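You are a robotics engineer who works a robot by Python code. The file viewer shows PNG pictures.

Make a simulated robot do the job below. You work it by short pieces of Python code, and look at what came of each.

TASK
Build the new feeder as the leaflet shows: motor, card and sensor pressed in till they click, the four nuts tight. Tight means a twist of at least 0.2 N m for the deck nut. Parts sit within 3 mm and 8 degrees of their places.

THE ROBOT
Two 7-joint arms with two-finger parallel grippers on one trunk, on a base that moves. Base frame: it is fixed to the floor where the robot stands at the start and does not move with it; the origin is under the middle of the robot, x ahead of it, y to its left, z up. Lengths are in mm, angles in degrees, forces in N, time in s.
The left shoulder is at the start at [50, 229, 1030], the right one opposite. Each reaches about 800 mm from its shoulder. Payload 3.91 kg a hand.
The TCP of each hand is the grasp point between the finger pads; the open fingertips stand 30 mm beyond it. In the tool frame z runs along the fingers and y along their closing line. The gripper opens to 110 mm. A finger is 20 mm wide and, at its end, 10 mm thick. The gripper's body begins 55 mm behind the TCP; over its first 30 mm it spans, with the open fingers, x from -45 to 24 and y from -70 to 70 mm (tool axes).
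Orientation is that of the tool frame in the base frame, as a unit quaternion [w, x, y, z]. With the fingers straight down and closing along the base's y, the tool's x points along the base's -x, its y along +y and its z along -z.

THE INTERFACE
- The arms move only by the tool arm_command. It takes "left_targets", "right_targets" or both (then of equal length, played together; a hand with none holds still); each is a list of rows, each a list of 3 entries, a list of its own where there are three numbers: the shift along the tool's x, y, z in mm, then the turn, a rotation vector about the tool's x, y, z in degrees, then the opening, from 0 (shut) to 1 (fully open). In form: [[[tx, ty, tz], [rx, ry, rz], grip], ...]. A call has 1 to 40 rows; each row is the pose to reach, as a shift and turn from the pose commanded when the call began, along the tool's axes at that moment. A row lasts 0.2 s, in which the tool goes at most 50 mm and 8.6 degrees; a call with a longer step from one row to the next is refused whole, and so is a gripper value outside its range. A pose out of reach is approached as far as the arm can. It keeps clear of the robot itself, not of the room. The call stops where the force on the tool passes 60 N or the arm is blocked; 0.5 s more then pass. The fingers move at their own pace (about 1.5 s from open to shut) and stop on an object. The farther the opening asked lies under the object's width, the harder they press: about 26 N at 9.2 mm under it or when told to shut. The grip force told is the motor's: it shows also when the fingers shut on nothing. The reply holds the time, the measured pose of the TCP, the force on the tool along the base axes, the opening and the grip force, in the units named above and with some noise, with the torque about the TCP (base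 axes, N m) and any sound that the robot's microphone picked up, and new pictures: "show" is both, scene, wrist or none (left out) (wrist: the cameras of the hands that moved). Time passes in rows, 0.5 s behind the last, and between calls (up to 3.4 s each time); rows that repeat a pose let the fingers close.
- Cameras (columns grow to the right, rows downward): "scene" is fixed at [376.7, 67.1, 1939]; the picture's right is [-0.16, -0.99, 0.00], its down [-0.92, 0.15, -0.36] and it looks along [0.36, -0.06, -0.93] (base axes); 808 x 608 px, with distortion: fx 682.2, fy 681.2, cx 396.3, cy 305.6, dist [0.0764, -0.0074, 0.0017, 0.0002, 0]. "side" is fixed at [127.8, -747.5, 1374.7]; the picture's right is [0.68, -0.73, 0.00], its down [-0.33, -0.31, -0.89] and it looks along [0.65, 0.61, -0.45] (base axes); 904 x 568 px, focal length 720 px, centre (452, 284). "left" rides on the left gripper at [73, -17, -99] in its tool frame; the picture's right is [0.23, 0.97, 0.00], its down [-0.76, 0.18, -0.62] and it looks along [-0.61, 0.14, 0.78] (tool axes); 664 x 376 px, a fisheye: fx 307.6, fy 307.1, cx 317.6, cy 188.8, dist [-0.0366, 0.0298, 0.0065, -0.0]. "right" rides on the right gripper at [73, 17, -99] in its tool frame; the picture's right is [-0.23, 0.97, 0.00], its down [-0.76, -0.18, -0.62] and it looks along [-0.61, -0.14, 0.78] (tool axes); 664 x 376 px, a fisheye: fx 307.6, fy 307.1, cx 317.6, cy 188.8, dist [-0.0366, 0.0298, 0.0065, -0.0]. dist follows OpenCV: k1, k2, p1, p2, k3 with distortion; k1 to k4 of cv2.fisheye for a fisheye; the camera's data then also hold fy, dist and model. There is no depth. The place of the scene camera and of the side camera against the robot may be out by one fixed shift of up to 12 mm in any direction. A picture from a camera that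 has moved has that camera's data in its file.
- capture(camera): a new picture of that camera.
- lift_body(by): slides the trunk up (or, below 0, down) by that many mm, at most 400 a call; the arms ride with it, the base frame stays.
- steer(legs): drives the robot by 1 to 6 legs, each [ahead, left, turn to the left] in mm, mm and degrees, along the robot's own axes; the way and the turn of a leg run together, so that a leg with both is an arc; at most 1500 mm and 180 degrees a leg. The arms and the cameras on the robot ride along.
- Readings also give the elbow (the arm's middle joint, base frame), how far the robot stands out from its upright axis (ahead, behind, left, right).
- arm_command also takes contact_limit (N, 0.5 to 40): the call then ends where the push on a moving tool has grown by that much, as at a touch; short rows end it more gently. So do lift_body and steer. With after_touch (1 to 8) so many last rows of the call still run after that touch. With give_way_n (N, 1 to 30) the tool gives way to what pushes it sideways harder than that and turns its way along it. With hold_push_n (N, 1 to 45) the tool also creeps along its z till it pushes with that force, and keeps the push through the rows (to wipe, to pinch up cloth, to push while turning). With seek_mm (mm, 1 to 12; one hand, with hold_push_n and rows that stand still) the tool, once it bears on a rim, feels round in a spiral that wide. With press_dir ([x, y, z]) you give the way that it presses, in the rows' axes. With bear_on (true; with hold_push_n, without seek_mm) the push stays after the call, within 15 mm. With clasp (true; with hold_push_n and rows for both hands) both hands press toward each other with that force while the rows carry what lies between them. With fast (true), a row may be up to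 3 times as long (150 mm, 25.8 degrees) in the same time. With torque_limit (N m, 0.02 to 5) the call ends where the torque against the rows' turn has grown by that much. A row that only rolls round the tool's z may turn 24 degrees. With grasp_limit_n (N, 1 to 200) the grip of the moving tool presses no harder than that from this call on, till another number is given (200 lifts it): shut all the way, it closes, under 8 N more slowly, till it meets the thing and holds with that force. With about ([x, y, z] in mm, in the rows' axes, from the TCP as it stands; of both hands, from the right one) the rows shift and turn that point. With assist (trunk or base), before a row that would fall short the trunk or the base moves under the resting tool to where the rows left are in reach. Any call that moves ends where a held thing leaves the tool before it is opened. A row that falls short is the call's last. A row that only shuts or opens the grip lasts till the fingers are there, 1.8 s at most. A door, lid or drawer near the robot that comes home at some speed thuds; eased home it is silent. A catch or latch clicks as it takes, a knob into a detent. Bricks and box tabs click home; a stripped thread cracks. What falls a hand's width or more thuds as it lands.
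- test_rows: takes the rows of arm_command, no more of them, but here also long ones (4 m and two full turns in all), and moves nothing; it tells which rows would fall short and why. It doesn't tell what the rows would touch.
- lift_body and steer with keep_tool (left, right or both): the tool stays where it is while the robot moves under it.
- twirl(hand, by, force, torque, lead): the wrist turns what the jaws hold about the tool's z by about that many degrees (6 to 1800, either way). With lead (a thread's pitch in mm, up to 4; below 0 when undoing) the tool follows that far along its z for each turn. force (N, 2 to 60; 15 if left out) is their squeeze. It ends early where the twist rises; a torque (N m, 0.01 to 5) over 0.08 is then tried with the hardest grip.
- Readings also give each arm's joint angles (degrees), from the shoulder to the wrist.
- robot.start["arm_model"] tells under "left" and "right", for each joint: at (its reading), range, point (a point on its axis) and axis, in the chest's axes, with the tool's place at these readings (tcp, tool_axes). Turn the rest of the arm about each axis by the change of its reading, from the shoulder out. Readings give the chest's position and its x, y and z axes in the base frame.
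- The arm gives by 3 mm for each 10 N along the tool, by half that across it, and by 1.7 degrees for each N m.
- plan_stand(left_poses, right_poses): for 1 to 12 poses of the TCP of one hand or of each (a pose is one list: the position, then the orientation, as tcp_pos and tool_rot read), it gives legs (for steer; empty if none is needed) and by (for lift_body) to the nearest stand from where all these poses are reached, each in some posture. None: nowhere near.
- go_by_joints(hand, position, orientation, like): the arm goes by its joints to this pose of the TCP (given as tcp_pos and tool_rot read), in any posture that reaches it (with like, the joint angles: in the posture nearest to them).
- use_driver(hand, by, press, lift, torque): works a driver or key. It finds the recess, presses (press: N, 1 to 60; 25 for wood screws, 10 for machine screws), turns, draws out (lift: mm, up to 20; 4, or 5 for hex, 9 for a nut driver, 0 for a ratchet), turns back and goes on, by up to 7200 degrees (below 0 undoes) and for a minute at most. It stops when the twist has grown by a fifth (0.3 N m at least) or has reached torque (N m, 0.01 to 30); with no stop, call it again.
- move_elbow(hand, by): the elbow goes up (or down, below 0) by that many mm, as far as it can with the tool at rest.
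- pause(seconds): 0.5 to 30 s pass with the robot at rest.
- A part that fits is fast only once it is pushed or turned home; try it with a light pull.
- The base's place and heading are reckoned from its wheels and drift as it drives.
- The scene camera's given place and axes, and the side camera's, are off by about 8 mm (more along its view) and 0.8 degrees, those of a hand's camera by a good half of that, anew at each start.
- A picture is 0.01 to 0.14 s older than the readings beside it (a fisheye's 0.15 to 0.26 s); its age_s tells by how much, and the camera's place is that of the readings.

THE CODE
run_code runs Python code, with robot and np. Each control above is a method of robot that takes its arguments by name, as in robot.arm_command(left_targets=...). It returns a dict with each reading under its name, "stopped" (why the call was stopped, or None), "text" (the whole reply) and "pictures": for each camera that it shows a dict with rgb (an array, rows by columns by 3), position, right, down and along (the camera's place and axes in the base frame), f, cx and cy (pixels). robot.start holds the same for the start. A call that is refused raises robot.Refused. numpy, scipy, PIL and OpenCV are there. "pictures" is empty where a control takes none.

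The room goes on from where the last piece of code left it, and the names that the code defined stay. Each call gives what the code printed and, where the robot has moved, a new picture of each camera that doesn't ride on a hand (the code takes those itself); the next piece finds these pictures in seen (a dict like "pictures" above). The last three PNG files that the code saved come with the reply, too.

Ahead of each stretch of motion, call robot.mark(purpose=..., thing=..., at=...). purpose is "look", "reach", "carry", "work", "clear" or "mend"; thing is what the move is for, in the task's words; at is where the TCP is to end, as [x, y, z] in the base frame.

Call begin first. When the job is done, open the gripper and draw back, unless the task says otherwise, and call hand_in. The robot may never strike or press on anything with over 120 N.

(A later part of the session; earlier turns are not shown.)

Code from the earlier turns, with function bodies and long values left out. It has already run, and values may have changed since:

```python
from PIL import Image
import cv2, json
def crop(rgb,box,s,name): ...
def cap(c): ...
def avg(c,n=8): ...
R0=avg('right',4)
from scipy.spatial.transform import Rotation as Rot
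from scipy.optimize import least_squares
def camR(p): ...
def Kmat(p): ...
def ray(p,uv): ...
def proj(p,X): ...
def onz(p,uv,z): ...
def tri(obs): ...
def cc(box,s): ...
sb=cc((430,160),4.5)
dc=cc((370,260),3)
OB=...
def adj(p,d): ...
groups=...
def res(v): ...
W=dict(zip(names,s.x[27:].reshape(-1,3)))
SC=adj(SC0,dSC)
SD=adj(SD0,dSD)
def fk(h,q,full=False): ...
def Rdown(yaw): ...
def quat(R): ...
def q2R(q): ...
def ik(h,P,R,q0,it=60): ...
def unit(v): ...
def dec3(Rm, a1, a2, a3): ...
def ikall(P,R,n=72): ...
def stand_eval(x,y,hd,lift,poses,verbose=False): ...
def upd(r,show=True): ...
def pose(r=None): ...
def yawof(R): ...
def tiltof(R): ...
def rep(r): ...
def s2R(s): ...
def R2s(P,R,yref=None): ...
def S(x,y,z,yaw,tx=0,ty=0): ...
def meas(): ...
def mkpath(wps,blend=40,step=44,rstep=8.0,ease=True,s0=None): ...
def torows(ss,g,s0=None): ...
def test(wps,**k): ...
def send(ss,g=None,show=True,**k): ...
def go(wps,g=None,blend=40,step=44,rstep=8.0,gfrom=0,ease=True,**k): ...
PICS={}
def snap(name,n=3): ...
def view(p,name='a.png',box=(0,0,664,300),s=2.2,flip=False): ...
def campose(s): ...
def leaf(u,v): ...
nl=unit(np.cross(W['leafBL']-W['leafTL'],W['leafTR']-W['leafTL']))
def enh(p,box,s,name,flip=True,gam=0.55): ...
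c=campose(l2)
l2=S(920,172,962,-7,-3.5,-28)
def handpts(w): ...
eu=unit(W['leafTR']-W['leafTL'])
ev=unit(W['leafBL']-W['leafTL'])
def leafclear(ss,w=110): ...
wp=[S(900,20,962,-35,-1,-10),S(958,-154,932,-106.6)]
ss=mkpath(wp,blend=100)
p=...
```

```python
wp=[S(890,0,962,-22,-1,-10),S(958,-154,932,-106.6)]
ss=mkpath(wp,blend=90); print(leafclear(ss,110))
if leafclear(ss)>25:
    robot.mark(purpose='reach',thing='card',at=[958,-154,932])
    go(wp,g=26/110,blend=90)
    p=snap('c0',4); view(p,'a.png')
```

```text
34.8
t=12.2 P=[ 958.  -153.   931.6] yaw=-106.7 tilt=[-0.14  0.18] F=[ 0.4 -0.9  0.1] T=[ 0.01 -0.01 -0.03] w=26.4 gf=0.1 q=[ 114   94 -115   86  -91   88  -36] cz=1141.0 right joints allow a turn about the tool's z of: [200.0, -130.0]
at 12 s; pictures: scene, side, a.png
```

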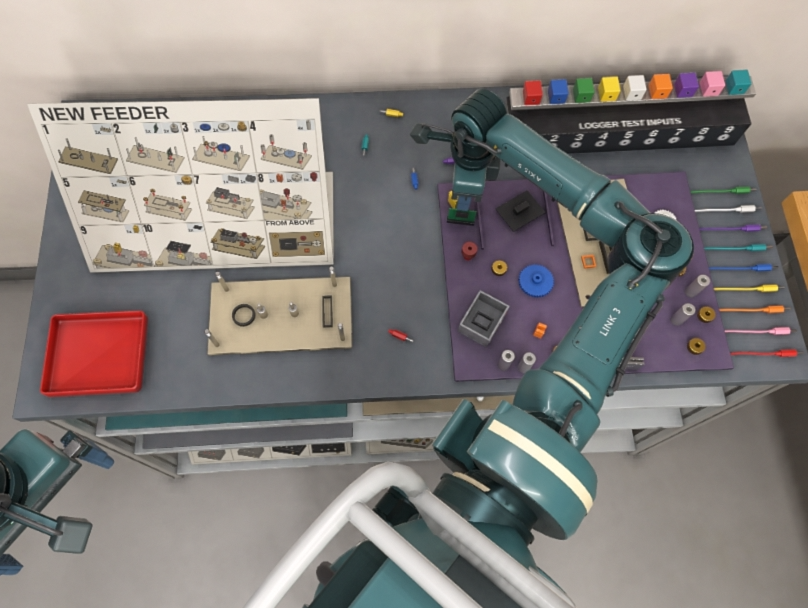

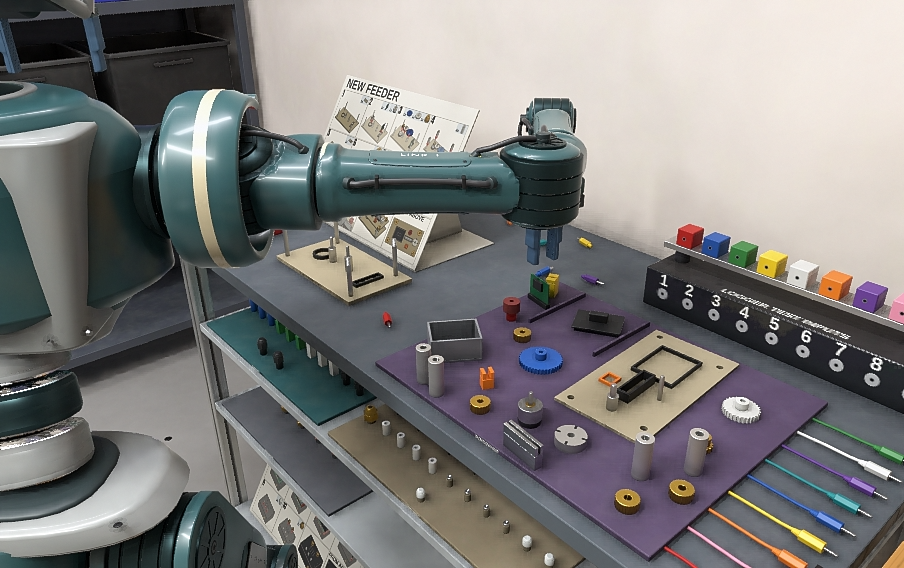

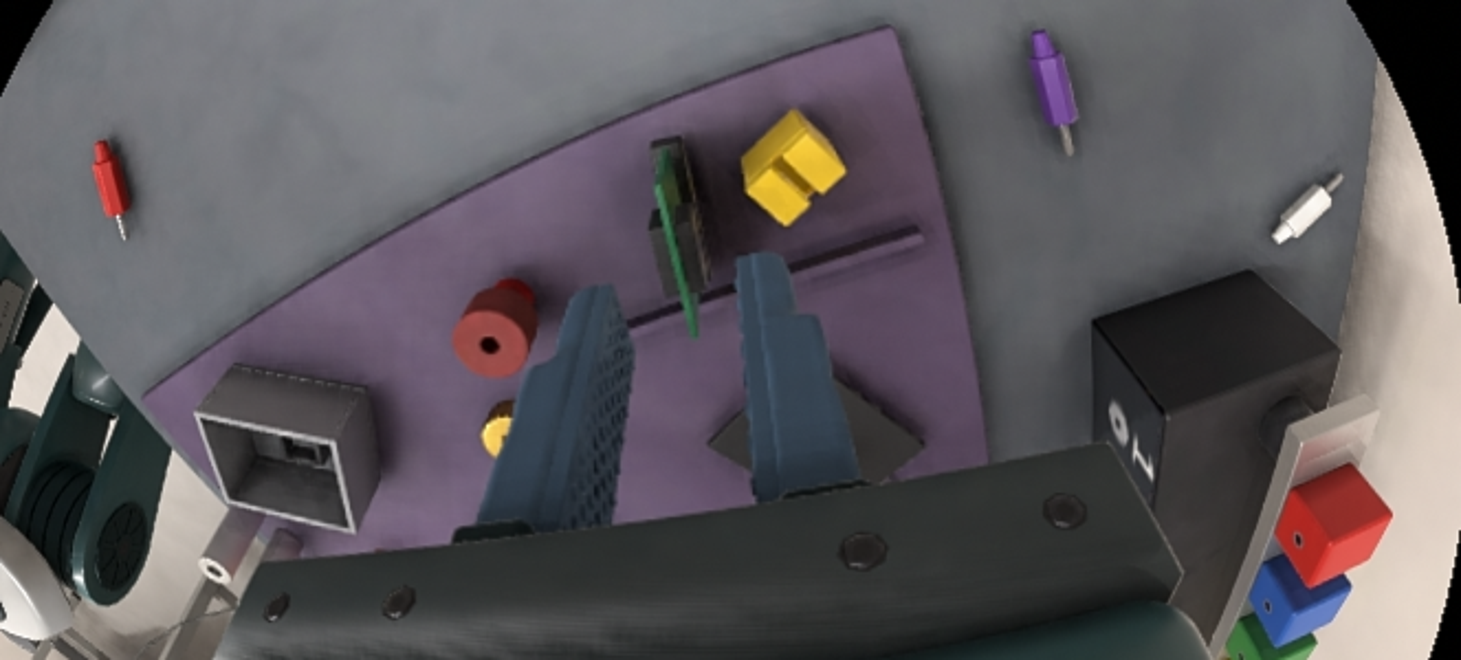

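```python
np.set_printoptions(precision=3,suppress=True,linewidth=160)
for i in range(4):
    q=cap('right'); print(q['position'],q['right'].tolist(),q['along'].tolist())
for k,p in PICS.items():
    s=p['s']; R=s2R(s); print(k,R.T@(p['position']-s[:3]), Rot.from_matrix(R.T@camR(p)).as_rotvec(degrees=True))
np.set_printoptions(precision=2,suppress=True,linewidth=160)
view(PICS['s0'],'a.png',(0,0,260,190),6)
view(PICS['s0'],'b.png',(225,0,465,230),6)
view(PICS['c0'],'c.png',(190,0,500,200),5)
```

```text
[ 994.5  -88.1 1029.4] [0.8684, -0.4959, -0.0051] [-0.3128, -0.5396, -0.7817]
[ 994.5  -88.1 1029.4] [0.8684, -0.4959, -0.0051] [-0.3128, -0.5396, -0.7817]
[ 994.5  -88.1 1029.4] [0.8684, -0.4959, -0.0051] [-0.3128, -0.5396, -0.7817]
[ 994.5  -88.1 1029.4] [0.8684, -0.4959, -0.0051] [-0.3128, -0.5396, -0.7817]
s0 [ 73.787  18.097 -98.4  ] [-27.396 -34.598  98.72 ]
s1 [ 75.02   15.358 -97.018] [-27.544 -34.605  98.677]
s2 [ 74.776  16.867 -97.768] [-27.217 -34.672  98.857]
c0 [ 72.896  15.945 -97.678] [-27.454 -34.654  98.559]
at 12 s; pictures: a.png, b.png, c.png
```

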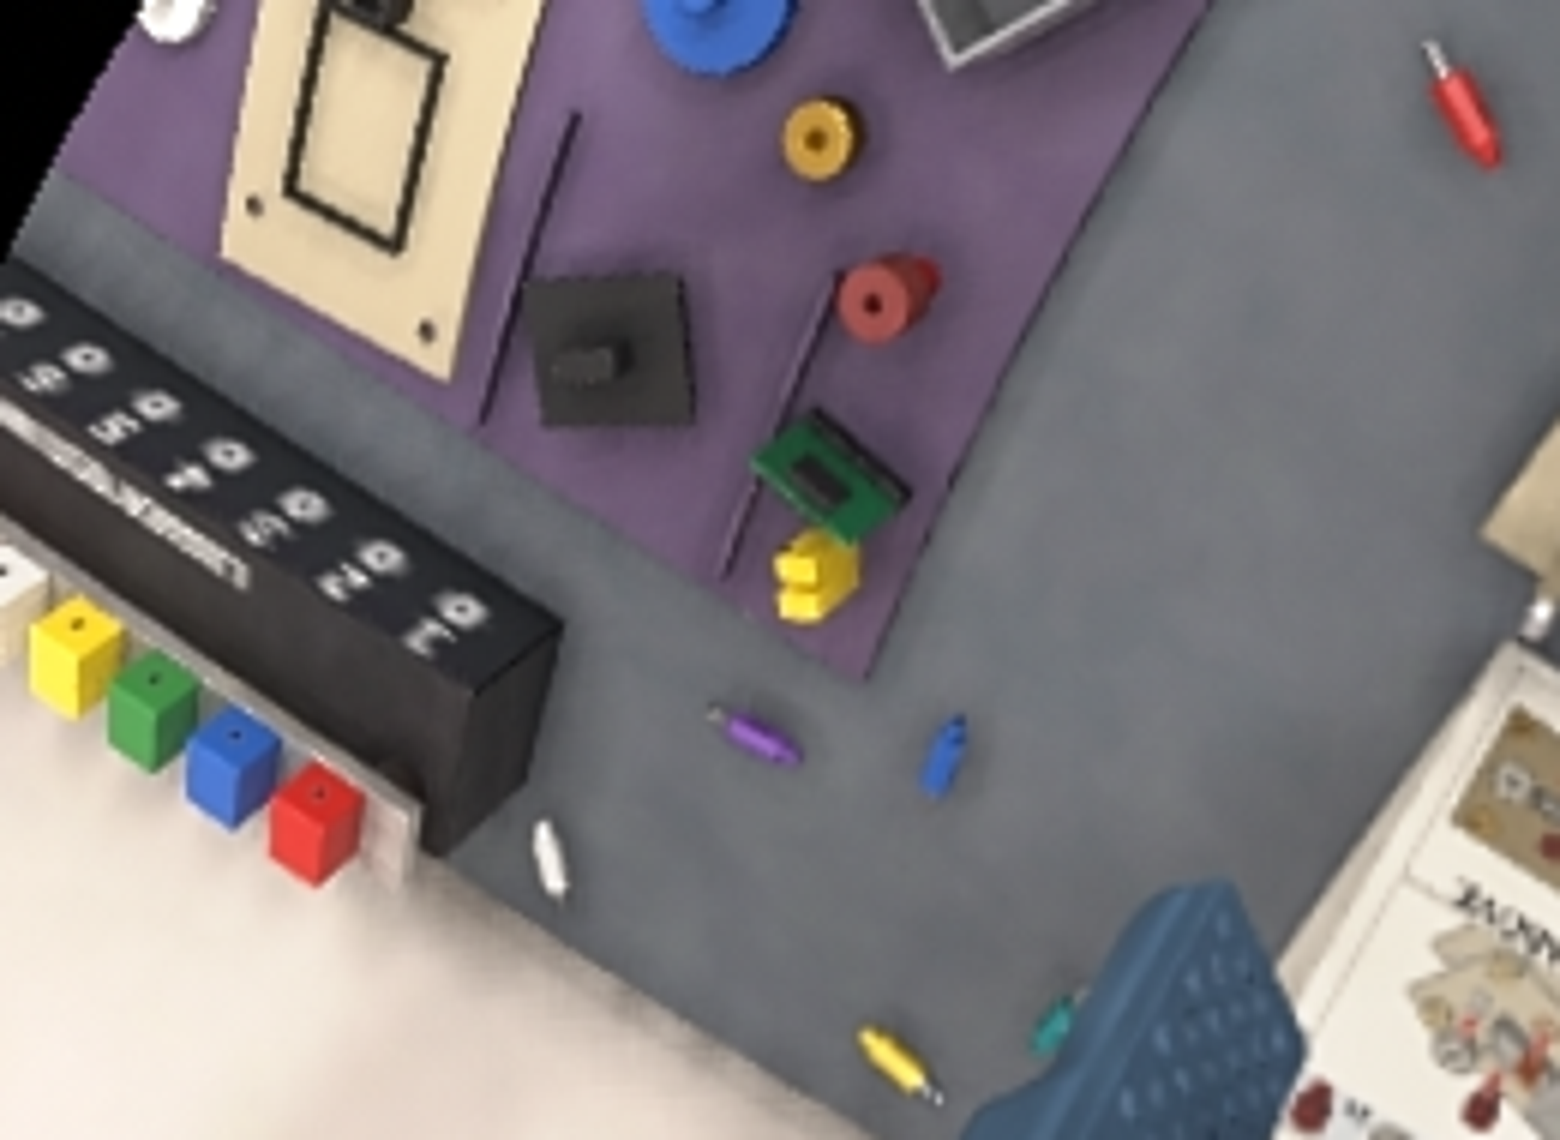

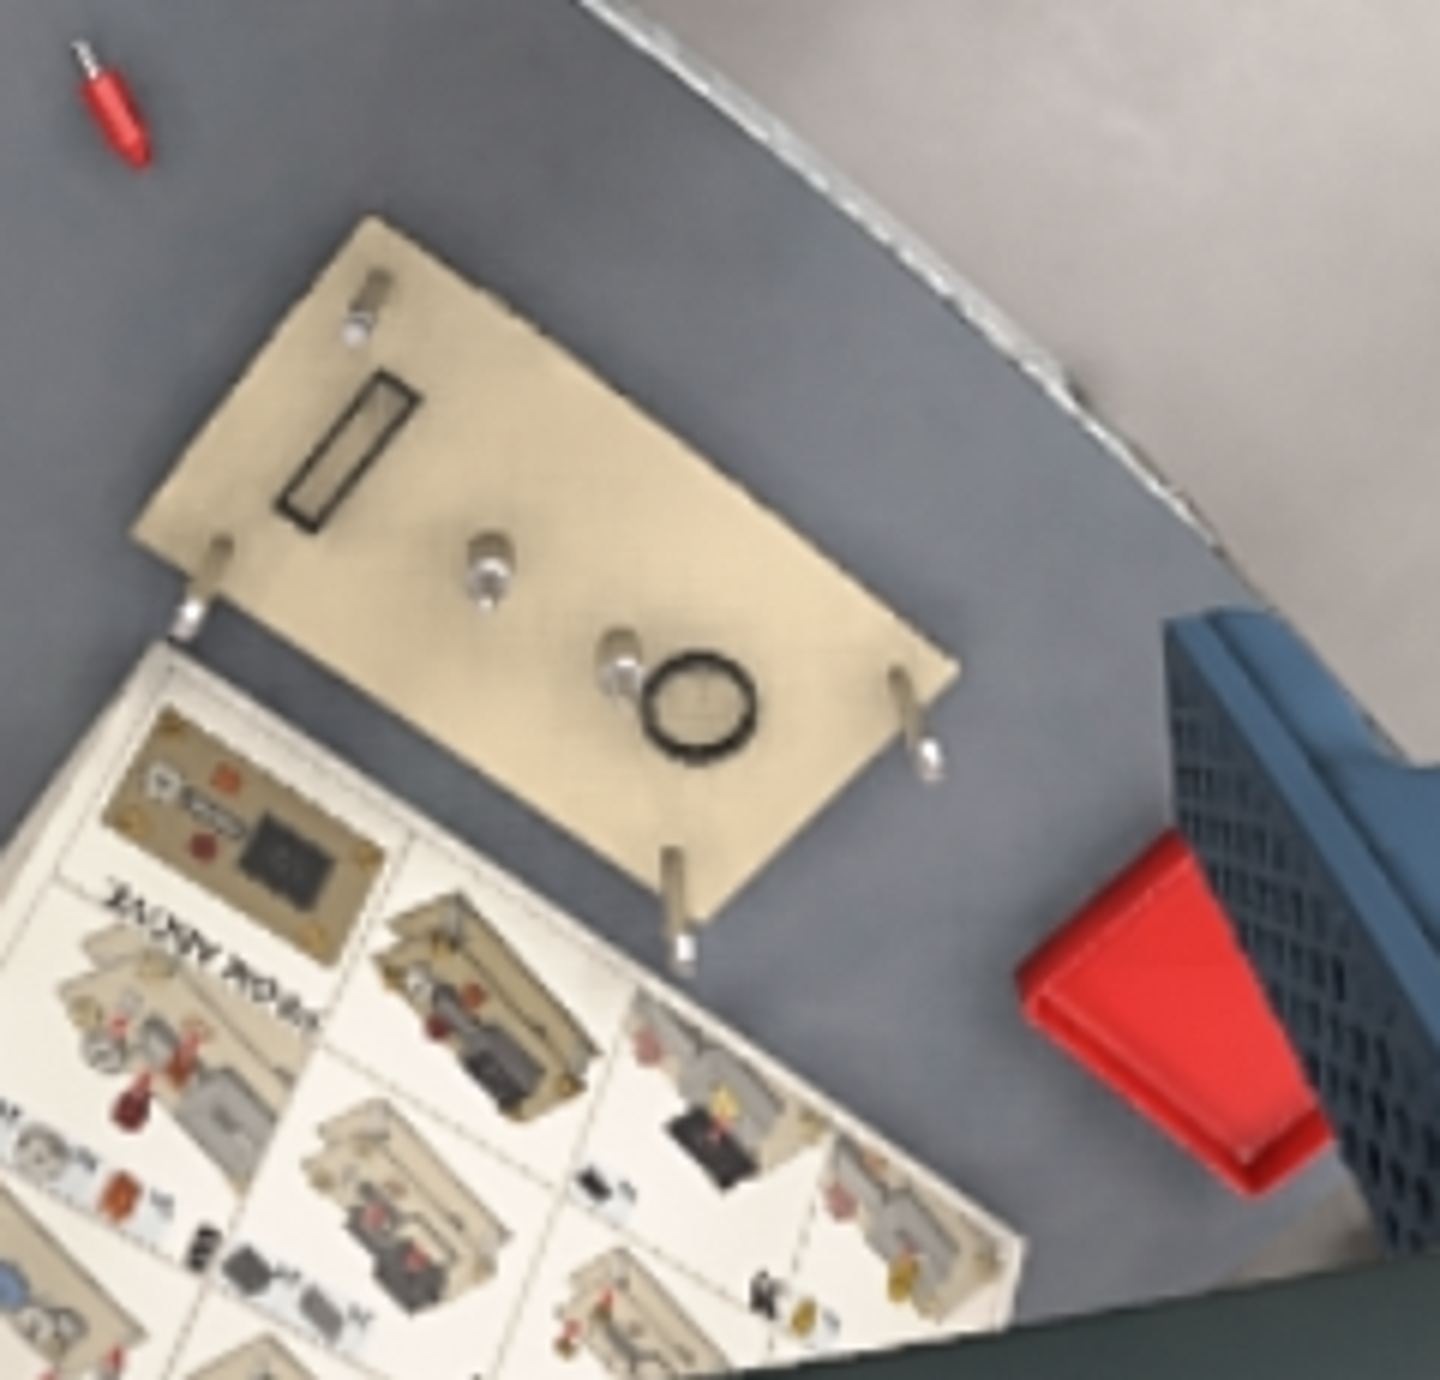

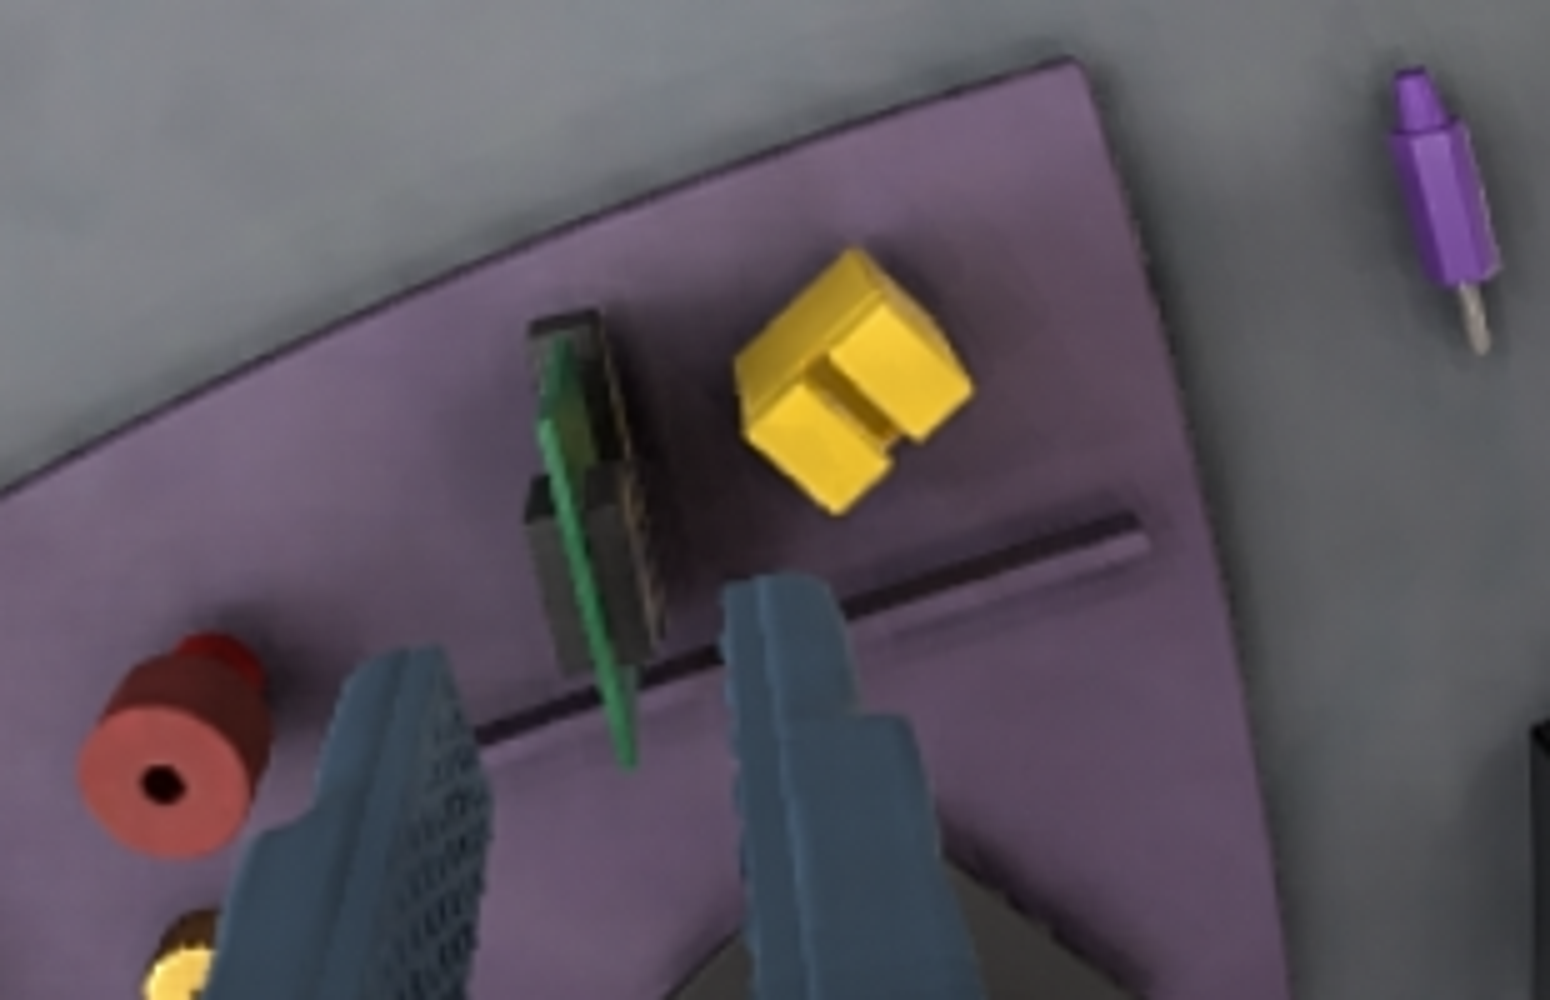

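```python
from scipy.ndimage import map_coordinates, gaussian_filter
from scipy.sparse import lil_matrix
MT=np.array([73.5,17,-98.]); MR=Rot.from_rotvec(np.radians([-27.40,-34.63,98.70])).as_matrix()
def toolpose_from_pic(p):
    R=camR(p)@MR.T; return p['position']-R@MT,R
a0=cc((0,0),6); b0=cc((225,0),6); c22=cc((0,0),2.2); c5=cc((190,0),5)
O2=[(k,c,uv) for k,c,uv in OB if c in('sc','sd')]
O2+=[(k,'s0',a0(*uv)) for k,uv in dict(nut1=(816,139),red=(872,304),deckh1=(427,331),deckh2=(254,205),deckc1=(448,381),deckc2=(221,256),matBL=(865,678),cubeR=(319,793),cubeB=(235,735),ring1=(461,609),hopA=(952,67),cardL=(850,543),cardR=(751,461),rplug=(1427,43),logA=(474,693),logB=(562,625)).items()]
O2+=[(k,'s0',b0(*uv)) for k,uv in dict(baseFR=(372,214),baseBR=(133,533),baseFL=(958,666),postFR=(354,334),postBR=(184,628),postFL=(932,769),postBL=(686,962),ax2=(486,602),leafBR=(168,641),leafBL=(1025,1240)).items()]
O2+=[(k,'c0',c22(*uv)) for k,uv in dict(matFL=(144,399),hopD=(195,411),hopA=(335,441),hopB=(351,530),hopC=(227,503),sp1=(214,570),cubeR=(1298,540),cubeB=(1267,606),ring1=(1118,423),logA=(1167,413),logB=(1093,321),rplug=(126,238)).items()]
O2+=[(k,'c0',c5(*uv)) for k,uv in dict(red=(161,784),matBL=(1078,63),cardL=(545,423),cardR=(628,768)).items()]
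O2+=[('matBL','sc',sb(38,107)),('cardL','sc',sb(88,216)),('cardR','sc',sb(209,226)),('cardL','sd',dc(484,41)),('cardR','sd',dc(536,74)),('ring1','sd',dc(877,101))]
# automatic leaflet matches
def gray(p): 
    if 'g' not in p: p['g']=p['rgb'].astype(float).mean(2)
    return p['g']
def handmask(p):
    a=p['rgb'].astype(float); return (a.mean(2)>0)
def rect(p,U,V):
    X=W['leafTL']+U[...,None]*eu+V[...,None]*ev; uv=proj(p,X.reshape(-1,3))
    return map_coordinates(gray(p),[uv[:,1],uv[:,0]],order=3,cval=np.nan).reshape(U.shape).astype(np.float32)
def match(pa,pb,u,v,h=16,sr=9,blur=(1,1)):
    g=np.arange(-h,h+.1,.5); U,V=np.meshgrid(u+g,v+g); A=rect(pa,U,V)
    g=np.arange(-h-sr,h+sr+.1,.5); U,V=np.meshgrid(u+g,v+g); B=rect(pb,U,V)
    if np.isnan(A).any(): return None
    B=np.nan_to_num(B,nan=200); A=gaussian_filter(A,blur[0]); B=gaussian_filter(B,blur[1])
    r=cv2.matchTemplate(B,A,cv2.TM_CCOEFF_NORMED); j,i=np.unravel_index(r.argmax(),r.shape)
    if r.max()<.88 or min(i,j)==0 or max(i,j)==r.shape[0]-1: return None
    di=.5*(r[j,i-1]-r[j,i+1])/(r[j,i-1]-2*r[j,i]+r[j,i+1]); dj=.5*(r[j-1,i]-r[j+1,i])/(r[j-1,i]-2*r[j,i]+r[j+1,i])
    cur=min(-(r[j,i-1]-2*r[j,i]+r[j,i+1]),-(r[j-1,i]-2*r[j,i]+r[j+1,i]))
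    if cur<0.004: return None
    return proj(pb,W['leafTL']+(u+(i+di)*.5-sr)*eu+(v+(j+dj)*.5-sr)*ev)
n=0
for u in range(30,410,30):
    for v in range(50,290,30):
        ms={c:match(SC,PICS[c],u,v,blur=(0.3,b)) for c,b in (('s0',1),('s1',2),('s2',2))}
        ms={c:m for c,m in ms.items() if m is not None}
        if len(ms)>=2:
            k=f'L{u}_{v}'; n+=1; O2.append((k,'sc',proj(SC,W['leafTL']+u*eu+v*ev))); O2+=[(k,c,m) for c,m in ms.items()]
print(n)
screws=[(c22(398,602),c22(863,551)),(c22(276,607),c22(1065,511))]
def mount(d): return MT+d[:3], Rot.from_rotvec(np.radians(d[3:6])).as_matrix()@MR
def handcam(p,d,e=np.zeros(6)):
    P,R=toolpose_from_pic(p); R=Rot.from_rotvec(np.radians(e[3:])).as_matrix()@R; P=P+e[:3]
    t,M=mount(d); q=dict(p); q['position']=P+R@t; q['right'],q['down'],q['along']=(R@M).T; return q
def toolcam(d):
    t,M=mount(d); q={k:R0[k] for k in('f','fy','cx','cy','dist','model')}; q['position']=t; q['right'],q['down'],q['along']=M.T; return q
def BA(O,groups,sig=(.3,.05),X0=None,verbose=True,extra=None):
    hs=sorted({o[1] for o in O}-{'sc','sd'}); ns=sorted({o[0] for o in O}); ni={k:i for i,k in enumerate(ns)}
    cams0={'sc':SC,'sd':SD,**{h:PICS[h] for h in hs}}
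    Xi=np.array([X0[k] if X0 and k in X0 else tri([(cams0[c],uv) for kk,c,uv in O if kk==k])[0] for k in ns])
    by={c:(np.array([ni[k] for k,cx,uv in O if cx==c]),np.array([uv for k,cx,uv in O if cx==c])) for c in cams0}
    def unpack(v): return v[:6],v[6:18].reshape(2,6),v[18:24].reshape(2,3),v[24:24+6*len(hs)].reshape(-1,6),v[24+6*len(hs):].reshape(-1,3)
    def f(v,det=False):
        d,F,Sx,E,X=unpack(v); cams={'sc':adj(SC,F[0]),'sd':adj(SD,F[1])}
        for h,e in zip(hs,E): cams[h]=handcam(PICS[h],d,e)
        rr={c:(proj(cams[c],X[i])-uv) for c,(i,uv) in by.items()}
        if det: return rr,cams
        r=[x.ravel()/.35 for x in rr.values()]
        for g in groups:
            z=X[[ni[k] for k in g if k in ni],2]; r.append((z-z.mean())/.2)
        tc=toolcam(d)
        for (ua,ub),sx in zip(screws,Sx):
            r+=[(proj(tc,sx*[1,-1,1])-ua)/.4,(proj(tc,sx)-ub)/.4,[(sx[0]-24.5)/1.5]]
        r+=[d/[3,3,3,.5,.5,.5],(F/[15,15,15,1,1,1]).ravel(),(E/([sig[0]]*3+[sig[1]]*3)).ravel()]
        if extra: r.append(extra(d,{k:X[i] for k,i in ni.items()}))
        return np.concatenate(r)
    v0=np.r_[np.zeros(18),[24,30,-68,24,60,-68],np.zeros(6*len(hs)),Xi.ravel()]
    s=least_squares(f,v0,loss='soft_l1',x_scale='jac',max_nfev=40)
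    d,F,Sx,E,X=unpack(s.x); rr,cams=f(s.x,True)
    sd=np.sqrt(np.diag(np.linalg.inv(s.jac.T@s.jac)))
    if verbose:
        print('mount',d,'+-',sd[:6],'cost',s.cost,'screws',Sx.ravel())
        for c in rr:
            e=np.linalg.norm(rr[c],axis=1); print(c,len(e),'rms',round(np.sqrt((e**2).mean()),2),E[hs.index(c)] if c in hs else F[['sc','sd'].index(c)],[(ns[i],round(x,1)) for i,x in zip(by[c][0],e) if x>1.2])
    return d,cams,dict(zip(ns,X))
dM,CAMS,W2=BA(O2,groups)
for k in W2:
    if k[0]!='L': print(k,W2[k],W2[k]-W[k] if k in W else '')
```

```text
0
mount [ 1.01  3.63 -0.16  0.4  -0.46 -0.56] +- [1.15 0.66 2.91 0.07 0.18 0.15] cost 56.09773456609989 screws [ 24.83  24.76 -59.33  24.67  45.19 -59.22]
sc 45 rms 0.33 [ 1.92  4.51 -6.96 -0.25  0.05 -0.32] []
sd 45 rms 0.42 [-1.77  8.99  2.19 -0.12  0.06 -0.31] [('hopC', np.float64(1.8))]
c0 16 rms 0.42 [-0.    0.02 -0.02  0.    0.    0.17] [('hopB', np.float64(1.4))]
s0 26 rms 0.37 [ 0.   -0.02  0.02  0.   -0.   -0.13] []
ax1 [828.83 213.24 871.09] [-3.36 -4.66  4.33]
ax2 [822.05 160.89 871.01] [-3.96 -4.45  4.39]
baseBR [876.03  58.65 822.66] [-4.13 -2.56  4.13]
baseFL [775.15 311.1  822.68] [-2.67 -5.59  4.11]
baseFR [747.41  73.61 822.64] [-2.89 -2.04  4.16]
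blue [ 813.48 -259.71  839.5 ] [-5.1   0.4   4.58]
cardL [ 958.83 -133.15  864.31] 
cardR [ 944.78 -177.56  865.8 ] 
cubeB [1106.87 -353.5   926.13] 
cubeR [1112.04 -308.51  926.54] 
deckc1 [ 994.71 -340.17  825.48] [-7.15  0.14  4.77]
deckc2 [ 986.84 -469.26  825.47] [-7.12  1.21  4.78]
deckc4 [ 754.33 -325.65  825.47] [-4.86  1.33  4.77]
deckh1 [ 978.88 -353.14  825.54] [-7.21  0.03  4.79]
deckh2 [ 961.31 -452.34  825.59] [-7.41  0.88  4.8 ]
deckh3 [ 775.42 -441.48  825.54] [-5.46  2.11  4.76]
deckh4 [ 769.26 -340.72  825.52] [-4.87  1.4   4.76]
hopA [ 799.24 -154.14  856.94] [-3.85  0.32  3.75]
hopB [ 763.71 -194.33  857.03] [-4.15  1.72  3.72]
hopC [ 709.59 -149.4   857.21] [-3.9  -0.44  3.75]
hopD [ 745.37 -107.64  857.  ] [-3.11 -0.16  3.65]
leafBL [960.21 499.54 818.55] [-3.7  -8.94  4.33]
leafBR [908.24  84.67 818.52] [-4.83 -3.31  4.34]
leafTL [1106.48  479.08 1079.4 ] [-5.8  -8.77  1.42]
leafTR [1055.28   64.52 1079.45] [-5.79 -3.17  1.48]
logA [1080.15 -272.72  876.48] 
logB [1077.4  -269.29  819.34] 
matBL [1039.07 -131.8   816.59] 
matBR [ 985.28 -586.79  818.66] [-8.17  1.94  5.22]
matFL [661.86 -87.16 818.61] [-3.71 -1.11  5.28]
matFR [ 610.43 -541.64  818.67] [-4.69  3.72  5.21]
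motor [ 698.   -328.66  864.73] [-4.57  1.69  4.48]
nut1 [ 847.05 -202.04  833.13] [-5.47 -0.62  4.94]
nut2 [ 677.5  -266.82  833.06] [-3.99  1.15  4.97]
nut3 [ 653.24 -490.95  833.03] [-4.79  3.16  4.97]
nut4 [ 704.74 -526.1   833.06] [-5.21  3.09  5.01]
pin [ 839.13 -427.34  861.45] [-6.1   1.65  4.6 ]
pin2 [ 783.24 -391.52  861.09] [-5.33  1.72  4.74]
postBL [885.84 271.36 891.86] [-3.97 -5.22  4.06]
postBR [864.69  86.98 891.89] [-4.33 -3.31  3.99]
postFL [788.45 294.79 891.88] [-2.7  -5.26  4.01]
postFR [763.86  86.66 891.93] [-2.93 -2.62  3.96]
red [ 881.71 -154.07  853.43] [-4.81 -1.07  4.11]
ring1 [1073.03 -304.95  843.76] 
rplug [742.59 -29.39 819.89] 
sp1 [ 674.36 -169.81  873.24] [-3.37  0.83  4.4 ]
sp2 [ 664.94 -202.64  873.24] [-3.58  0.89  4.39]
sp3 [ 704.59 -477.26  873.21] [-4.92  2.9   4.48]
sp4 [ 750.28 -517.34  873.23] [-5.55  2.9   4.48]
wheel [ 697.85 -388.89  833.46] [-4.53  2.25  4.61]
white [ 889.26 -512.16  838.96] [-6.87  1.98  4.9 ]
at 12 s; pictures: none, as the robot has not moved
```

```python
W.update({k:v for k,v in W2.items()}); eu=unit(W['leafTR']-W['leafTL']); ev=unit(W['leafBL']-W['leafTL']); nl=unit(np.cross(ev,eu))
def rect(p,U,V):
    X=W['leafTL']+U[...,None]*eu+V[...,None]*ev; uv=proj(p,X.reshape(-1,3))
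    return map_coordinates(gray(p),[uv[:,1],uv[:,0]],order=1,cval=np.nan).reshape(U.shape).astype(np.float32)
HC={c:handcam(PICS[c],dM) for c in('s0','s1','s2')}; SCb=CAMS['sc']
U,V=np.meshgrid(np.arange(0,420,.6),np.arange(0,297,.6))
ims=[np.nan_to_num(rect(p,U,V)) for p in (SCb,HC['s0'],HC['s1'],HC['s2'])]
Image.fromarray(np.vstack([np.hstack(ims[:2]),np.hstack(ims[2:])]).astype(np.uint8)).save('a.png')
O2=[o for o in O2 if o[0][0]!='L']; n=0
for u in range(30,410,24):
    for v in range(50,290,24):
        ms={c:match(SCb,HC[c],u,v,sr=5,blur=(0.8,b)) for c,b in (('s0',1.2),('s1',2),('s2',2))}
        ms={c:m for c,m in ms.items() if m is not None}
        if len(ms)>=2:
            k=f'L{u}_{v}'; n+=1; O2.append((k,'sc',proj(SCb,W['leafTL']+u*eu+v*ev))); O2+=[(k,c,m) for c,m in ms.items()]
print(n)
```

```text
51
at 12 s; pictures: a.png
```

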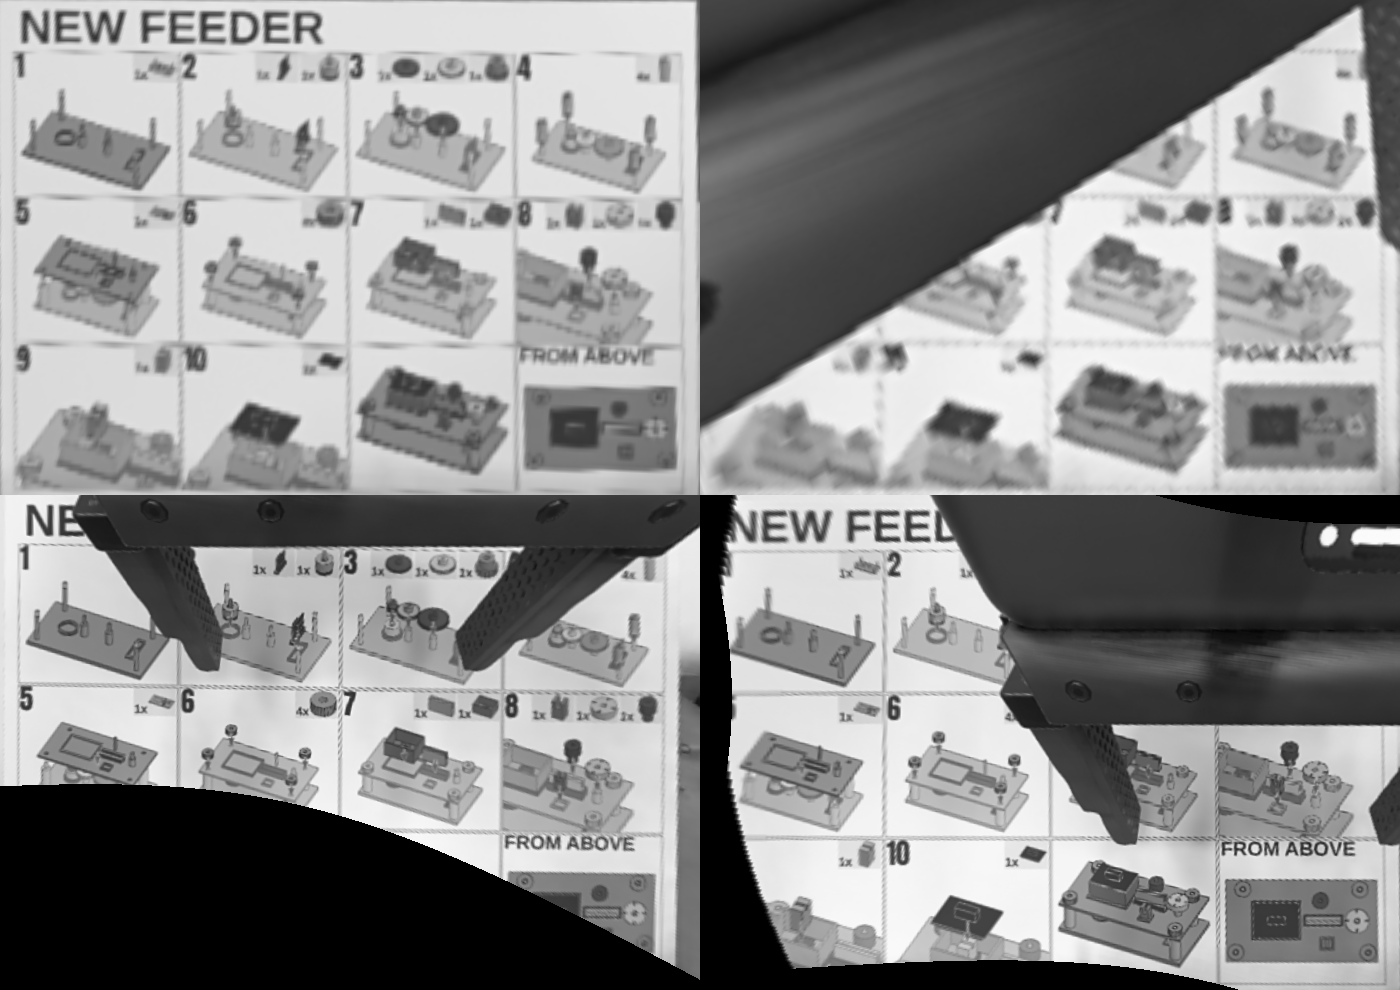

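```python
for sig in ((.3,.05),(1.,.2)):
    dM,CAMS,W2=BA(O2,groups,sig=sig)
    print(np.linalg.norm(W2['baseFL']-W2['baseFR']),np.linalg.norm(W2['baseBR']-W2['baseFR']),np.linalg.norm(W2['leafTL']-W2['leafTR']),np.linalg.norm(W2['leafTL']-W2['leafBL']))
    for k in ('cardL','cardR','matBL','matFL','baseFR','postFR','postBL','nut3','white'): print(k,W2[k])
tc=toolcam(dM)
im=Image.fromarray(PICS['c0']['rgb'][100:260,200:420]).resize((1540,1120),Image.BICUBIC)
from PIL import ImageDraw
dr=ImageDraw.Draw(im)
def dline(dr,cam,pts,box,s,col='lime',n=12):
    pts=np.array(pts,float); X=np.vstack([np.linspace(a,b,n) for a,b in zip(pts[:-1],pts[1:])]); uv=(proj(cam,X)-box[:2]+.5)*s-.5
    dr.line([tuple(u) for u in uv],fill=col,width=1)
for sy in (1,-1):
    y=sy*13.2; dline(dr,tc,[(10,y,-40),(10,y,30),(-10,y,30),(-10,y,-40)],np.array([200,100]),7); dline(dr,tc,[(10,y,30),(10,y+sy*10,30),(10,y+sy*10,10)],np.array([200,100]),7,'red')
im.save('a.png')
```

```text
mount [ 1.4   3.99 -1.32  0.42 -0.48 -0.58] +- [0.77 0.57 1.86 0.07 0.12 0.14] cost 105.48611432694062 screws [ 24.29  25.22 -59.79  24.12  46.02 -59.68]
sc 96 rms 0.31 [-0.09 -0.02 -3.34 -0.02 -0.   -0.29] []
sd 45 rms 0.41 [-2.36  7.71  2.3  -0.04  0.02 -0.3 ] [('hopC', np.float64(1.8))]
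c0 16 rms 0.42 [-0.55 -0.12 -0.11 -0.   -0.02  0.22] [('hopB', np.float64(1.5))]
s0 66 rms 0.32 [ 0.13  0.12  0.15 -0.    0.04 -0.1 ] [('leafBR', np.float64(1.3))]
s1 12 rms 0.28 [-3.87 -0.75 -0.04 -0.23  0.01  0.04] []
s2 50 rms 0.13 [ 0.06  0.87 -0.09  0.09  0.01 -0.05] []
239.88598356393052 129.65921401640372 419.87312455262906 300.9367631863247
cardL [ 958.73 -133.09  865.5 ]
cardR [ 944.67 -177.61  866.77]
matBL [1038.83 -131.56  818.25]
matFL [661.52 -87.49 819.43]
baseFR [747.25  73.72 823.93]
postFR [763.71  86.67 893.28]
postBL [885.97 271.88 893.2 ]
nut3 [ 652.86 -491.4   833.88]
white [ 889.1  -512.54  839.75]
mount [-0.07  2.39  0.09  0.24 -0.1  -0.73] +- [1.5  0.93 2.44 0.16 0.19 0.22] cost 82.09797670863392 screws [ 26.21  23.59 -60.52  25.84  43.25 -60.24]
sc 96 rms 0.3 [ 0.64 -2.01 -3.21 -0.02  0.02 -0.21] []
sd 45 rms 0.42 [-1.41  1.98 -0.34  0.01  0.   -0.18] [('hopC', np.float64(1.8))]
c0 16 rms 0.36 [ 2.9  -1.33 -0.45 -0.02  0.01  0.29] [('hopB', np.float64(1.2))]
s0 66 rms 0.32 [ 0.45 -0.18  0.87  0.07 -0.27 -0.21] [('leafBR', np.float64(1.4))]
s1 12 rms 0.14 [-4.09 -0.22  0.01 -0.53  0.09  0.11] []
s2 50 rms 0.08 [ 0.04  1.45 -0.69 -0.07 -0.09 -0.2 ] []
240.65594402230334 130.06765351909735 421.05504617869025 301.87574756676383
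cardL [ 960.89 -134.75  862.29]
cardR [ 946.96 -179.47  863.51]
matBL [1041.91 -132.95  813.84]
matFL [663.01 -89.69 815.67]
baseFR [748.74  72.42 820.5 ]
postFR [765.27  85.58 890.07]
postBL [887.57 271.39 890.01]
nut3 [ 654.97 -494.87  830.19]
white [ 891.94 -515.59  836.11]
at 12 s; pictures: a.png
```

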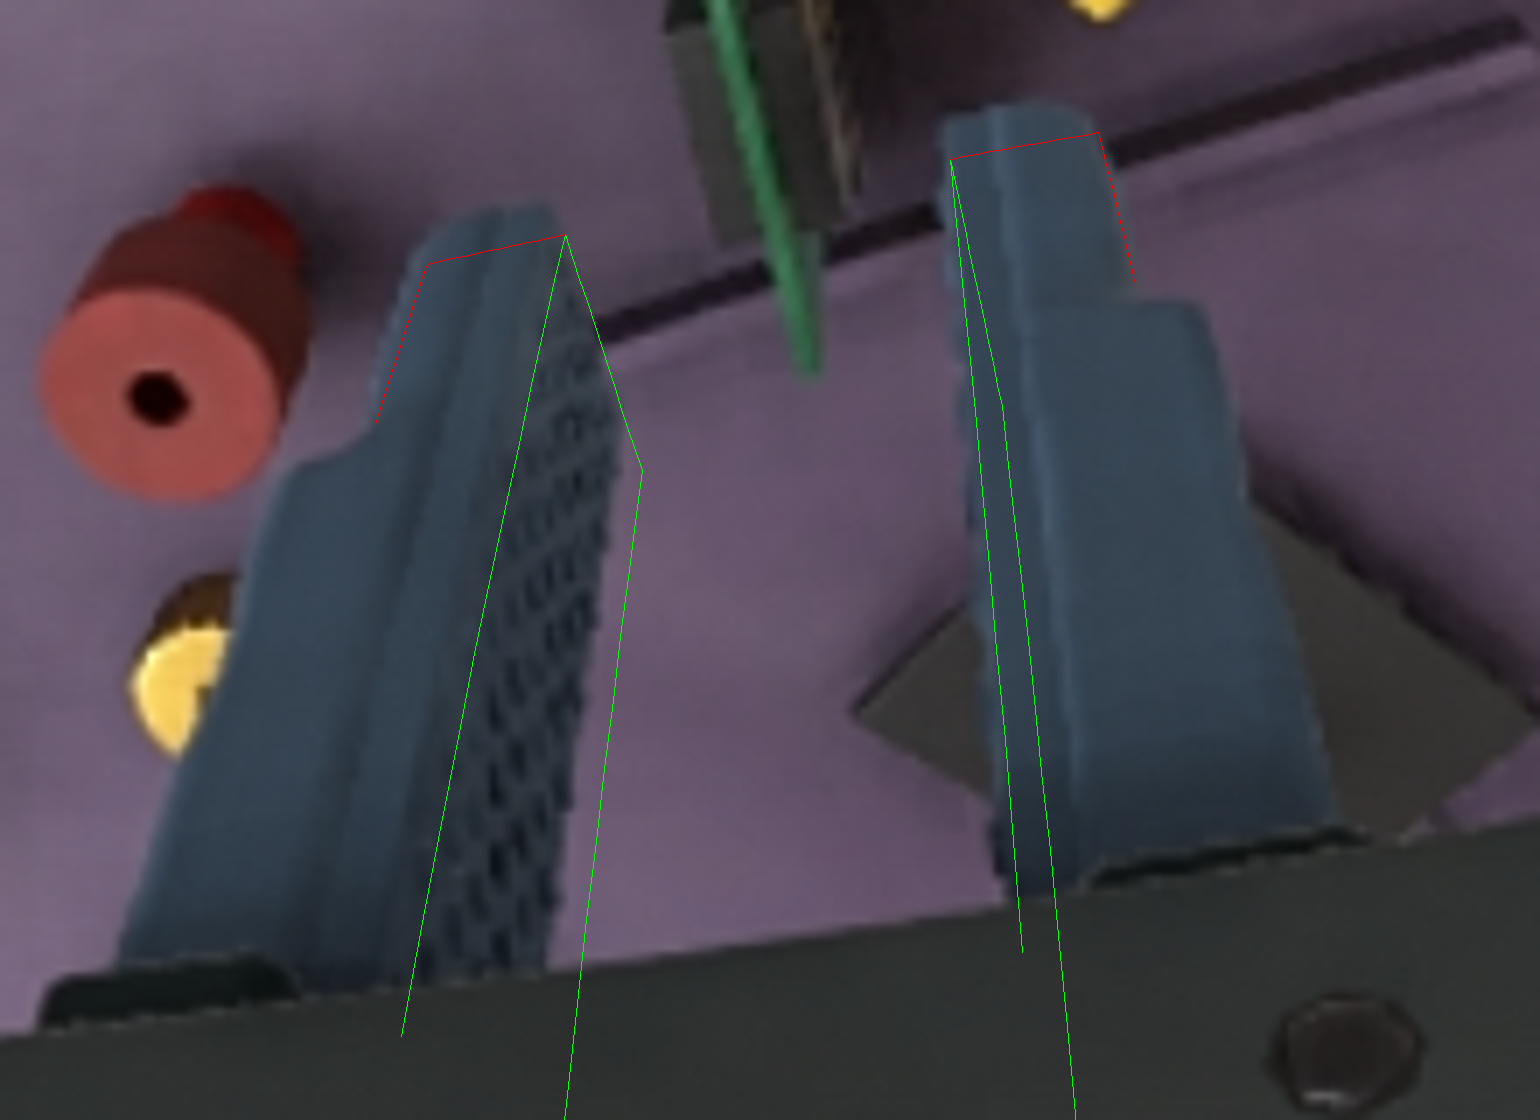

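```python
q=avg('right',3); print(q['position'],PICS['c0']['position'],q['age_s'])
a=gray(PICS['c0']).astype(np.float32); b=gray(q).astype(np.float32)
for box in ((300,40,400,110),(30,50,90,120),(190,120,250,180)):
    x0,y0,x1,y1=box; print(cv2.phaseCorrelate(a[y0:y1,x0:x1].copy(),b[y0:y1,x0:x1].copy()))
enh(PICS['s1'],(130,130,240,260),9,'a.png',False,.6)
enh(PICS['s1'],(405,90,525,220),9,'b.png',False,.6)
enh(q,(215,105,400,250),8,'c.png',False,.6)
```

```text
[ 994.5  -88.1 1029.4] [ 994.5  -88.1 1029.4] 0.213
((0.010086897139366613, 0.020478956541637672), 0.9960172107484606)
((0.02101898517281242, 0.008697731745897386), 1.0051667711801)
((-0.0038932370160438268, -0.006944524205941605), 0.9901077228122287)
at 12 s; pictures: a.png, b.png, c.png
```

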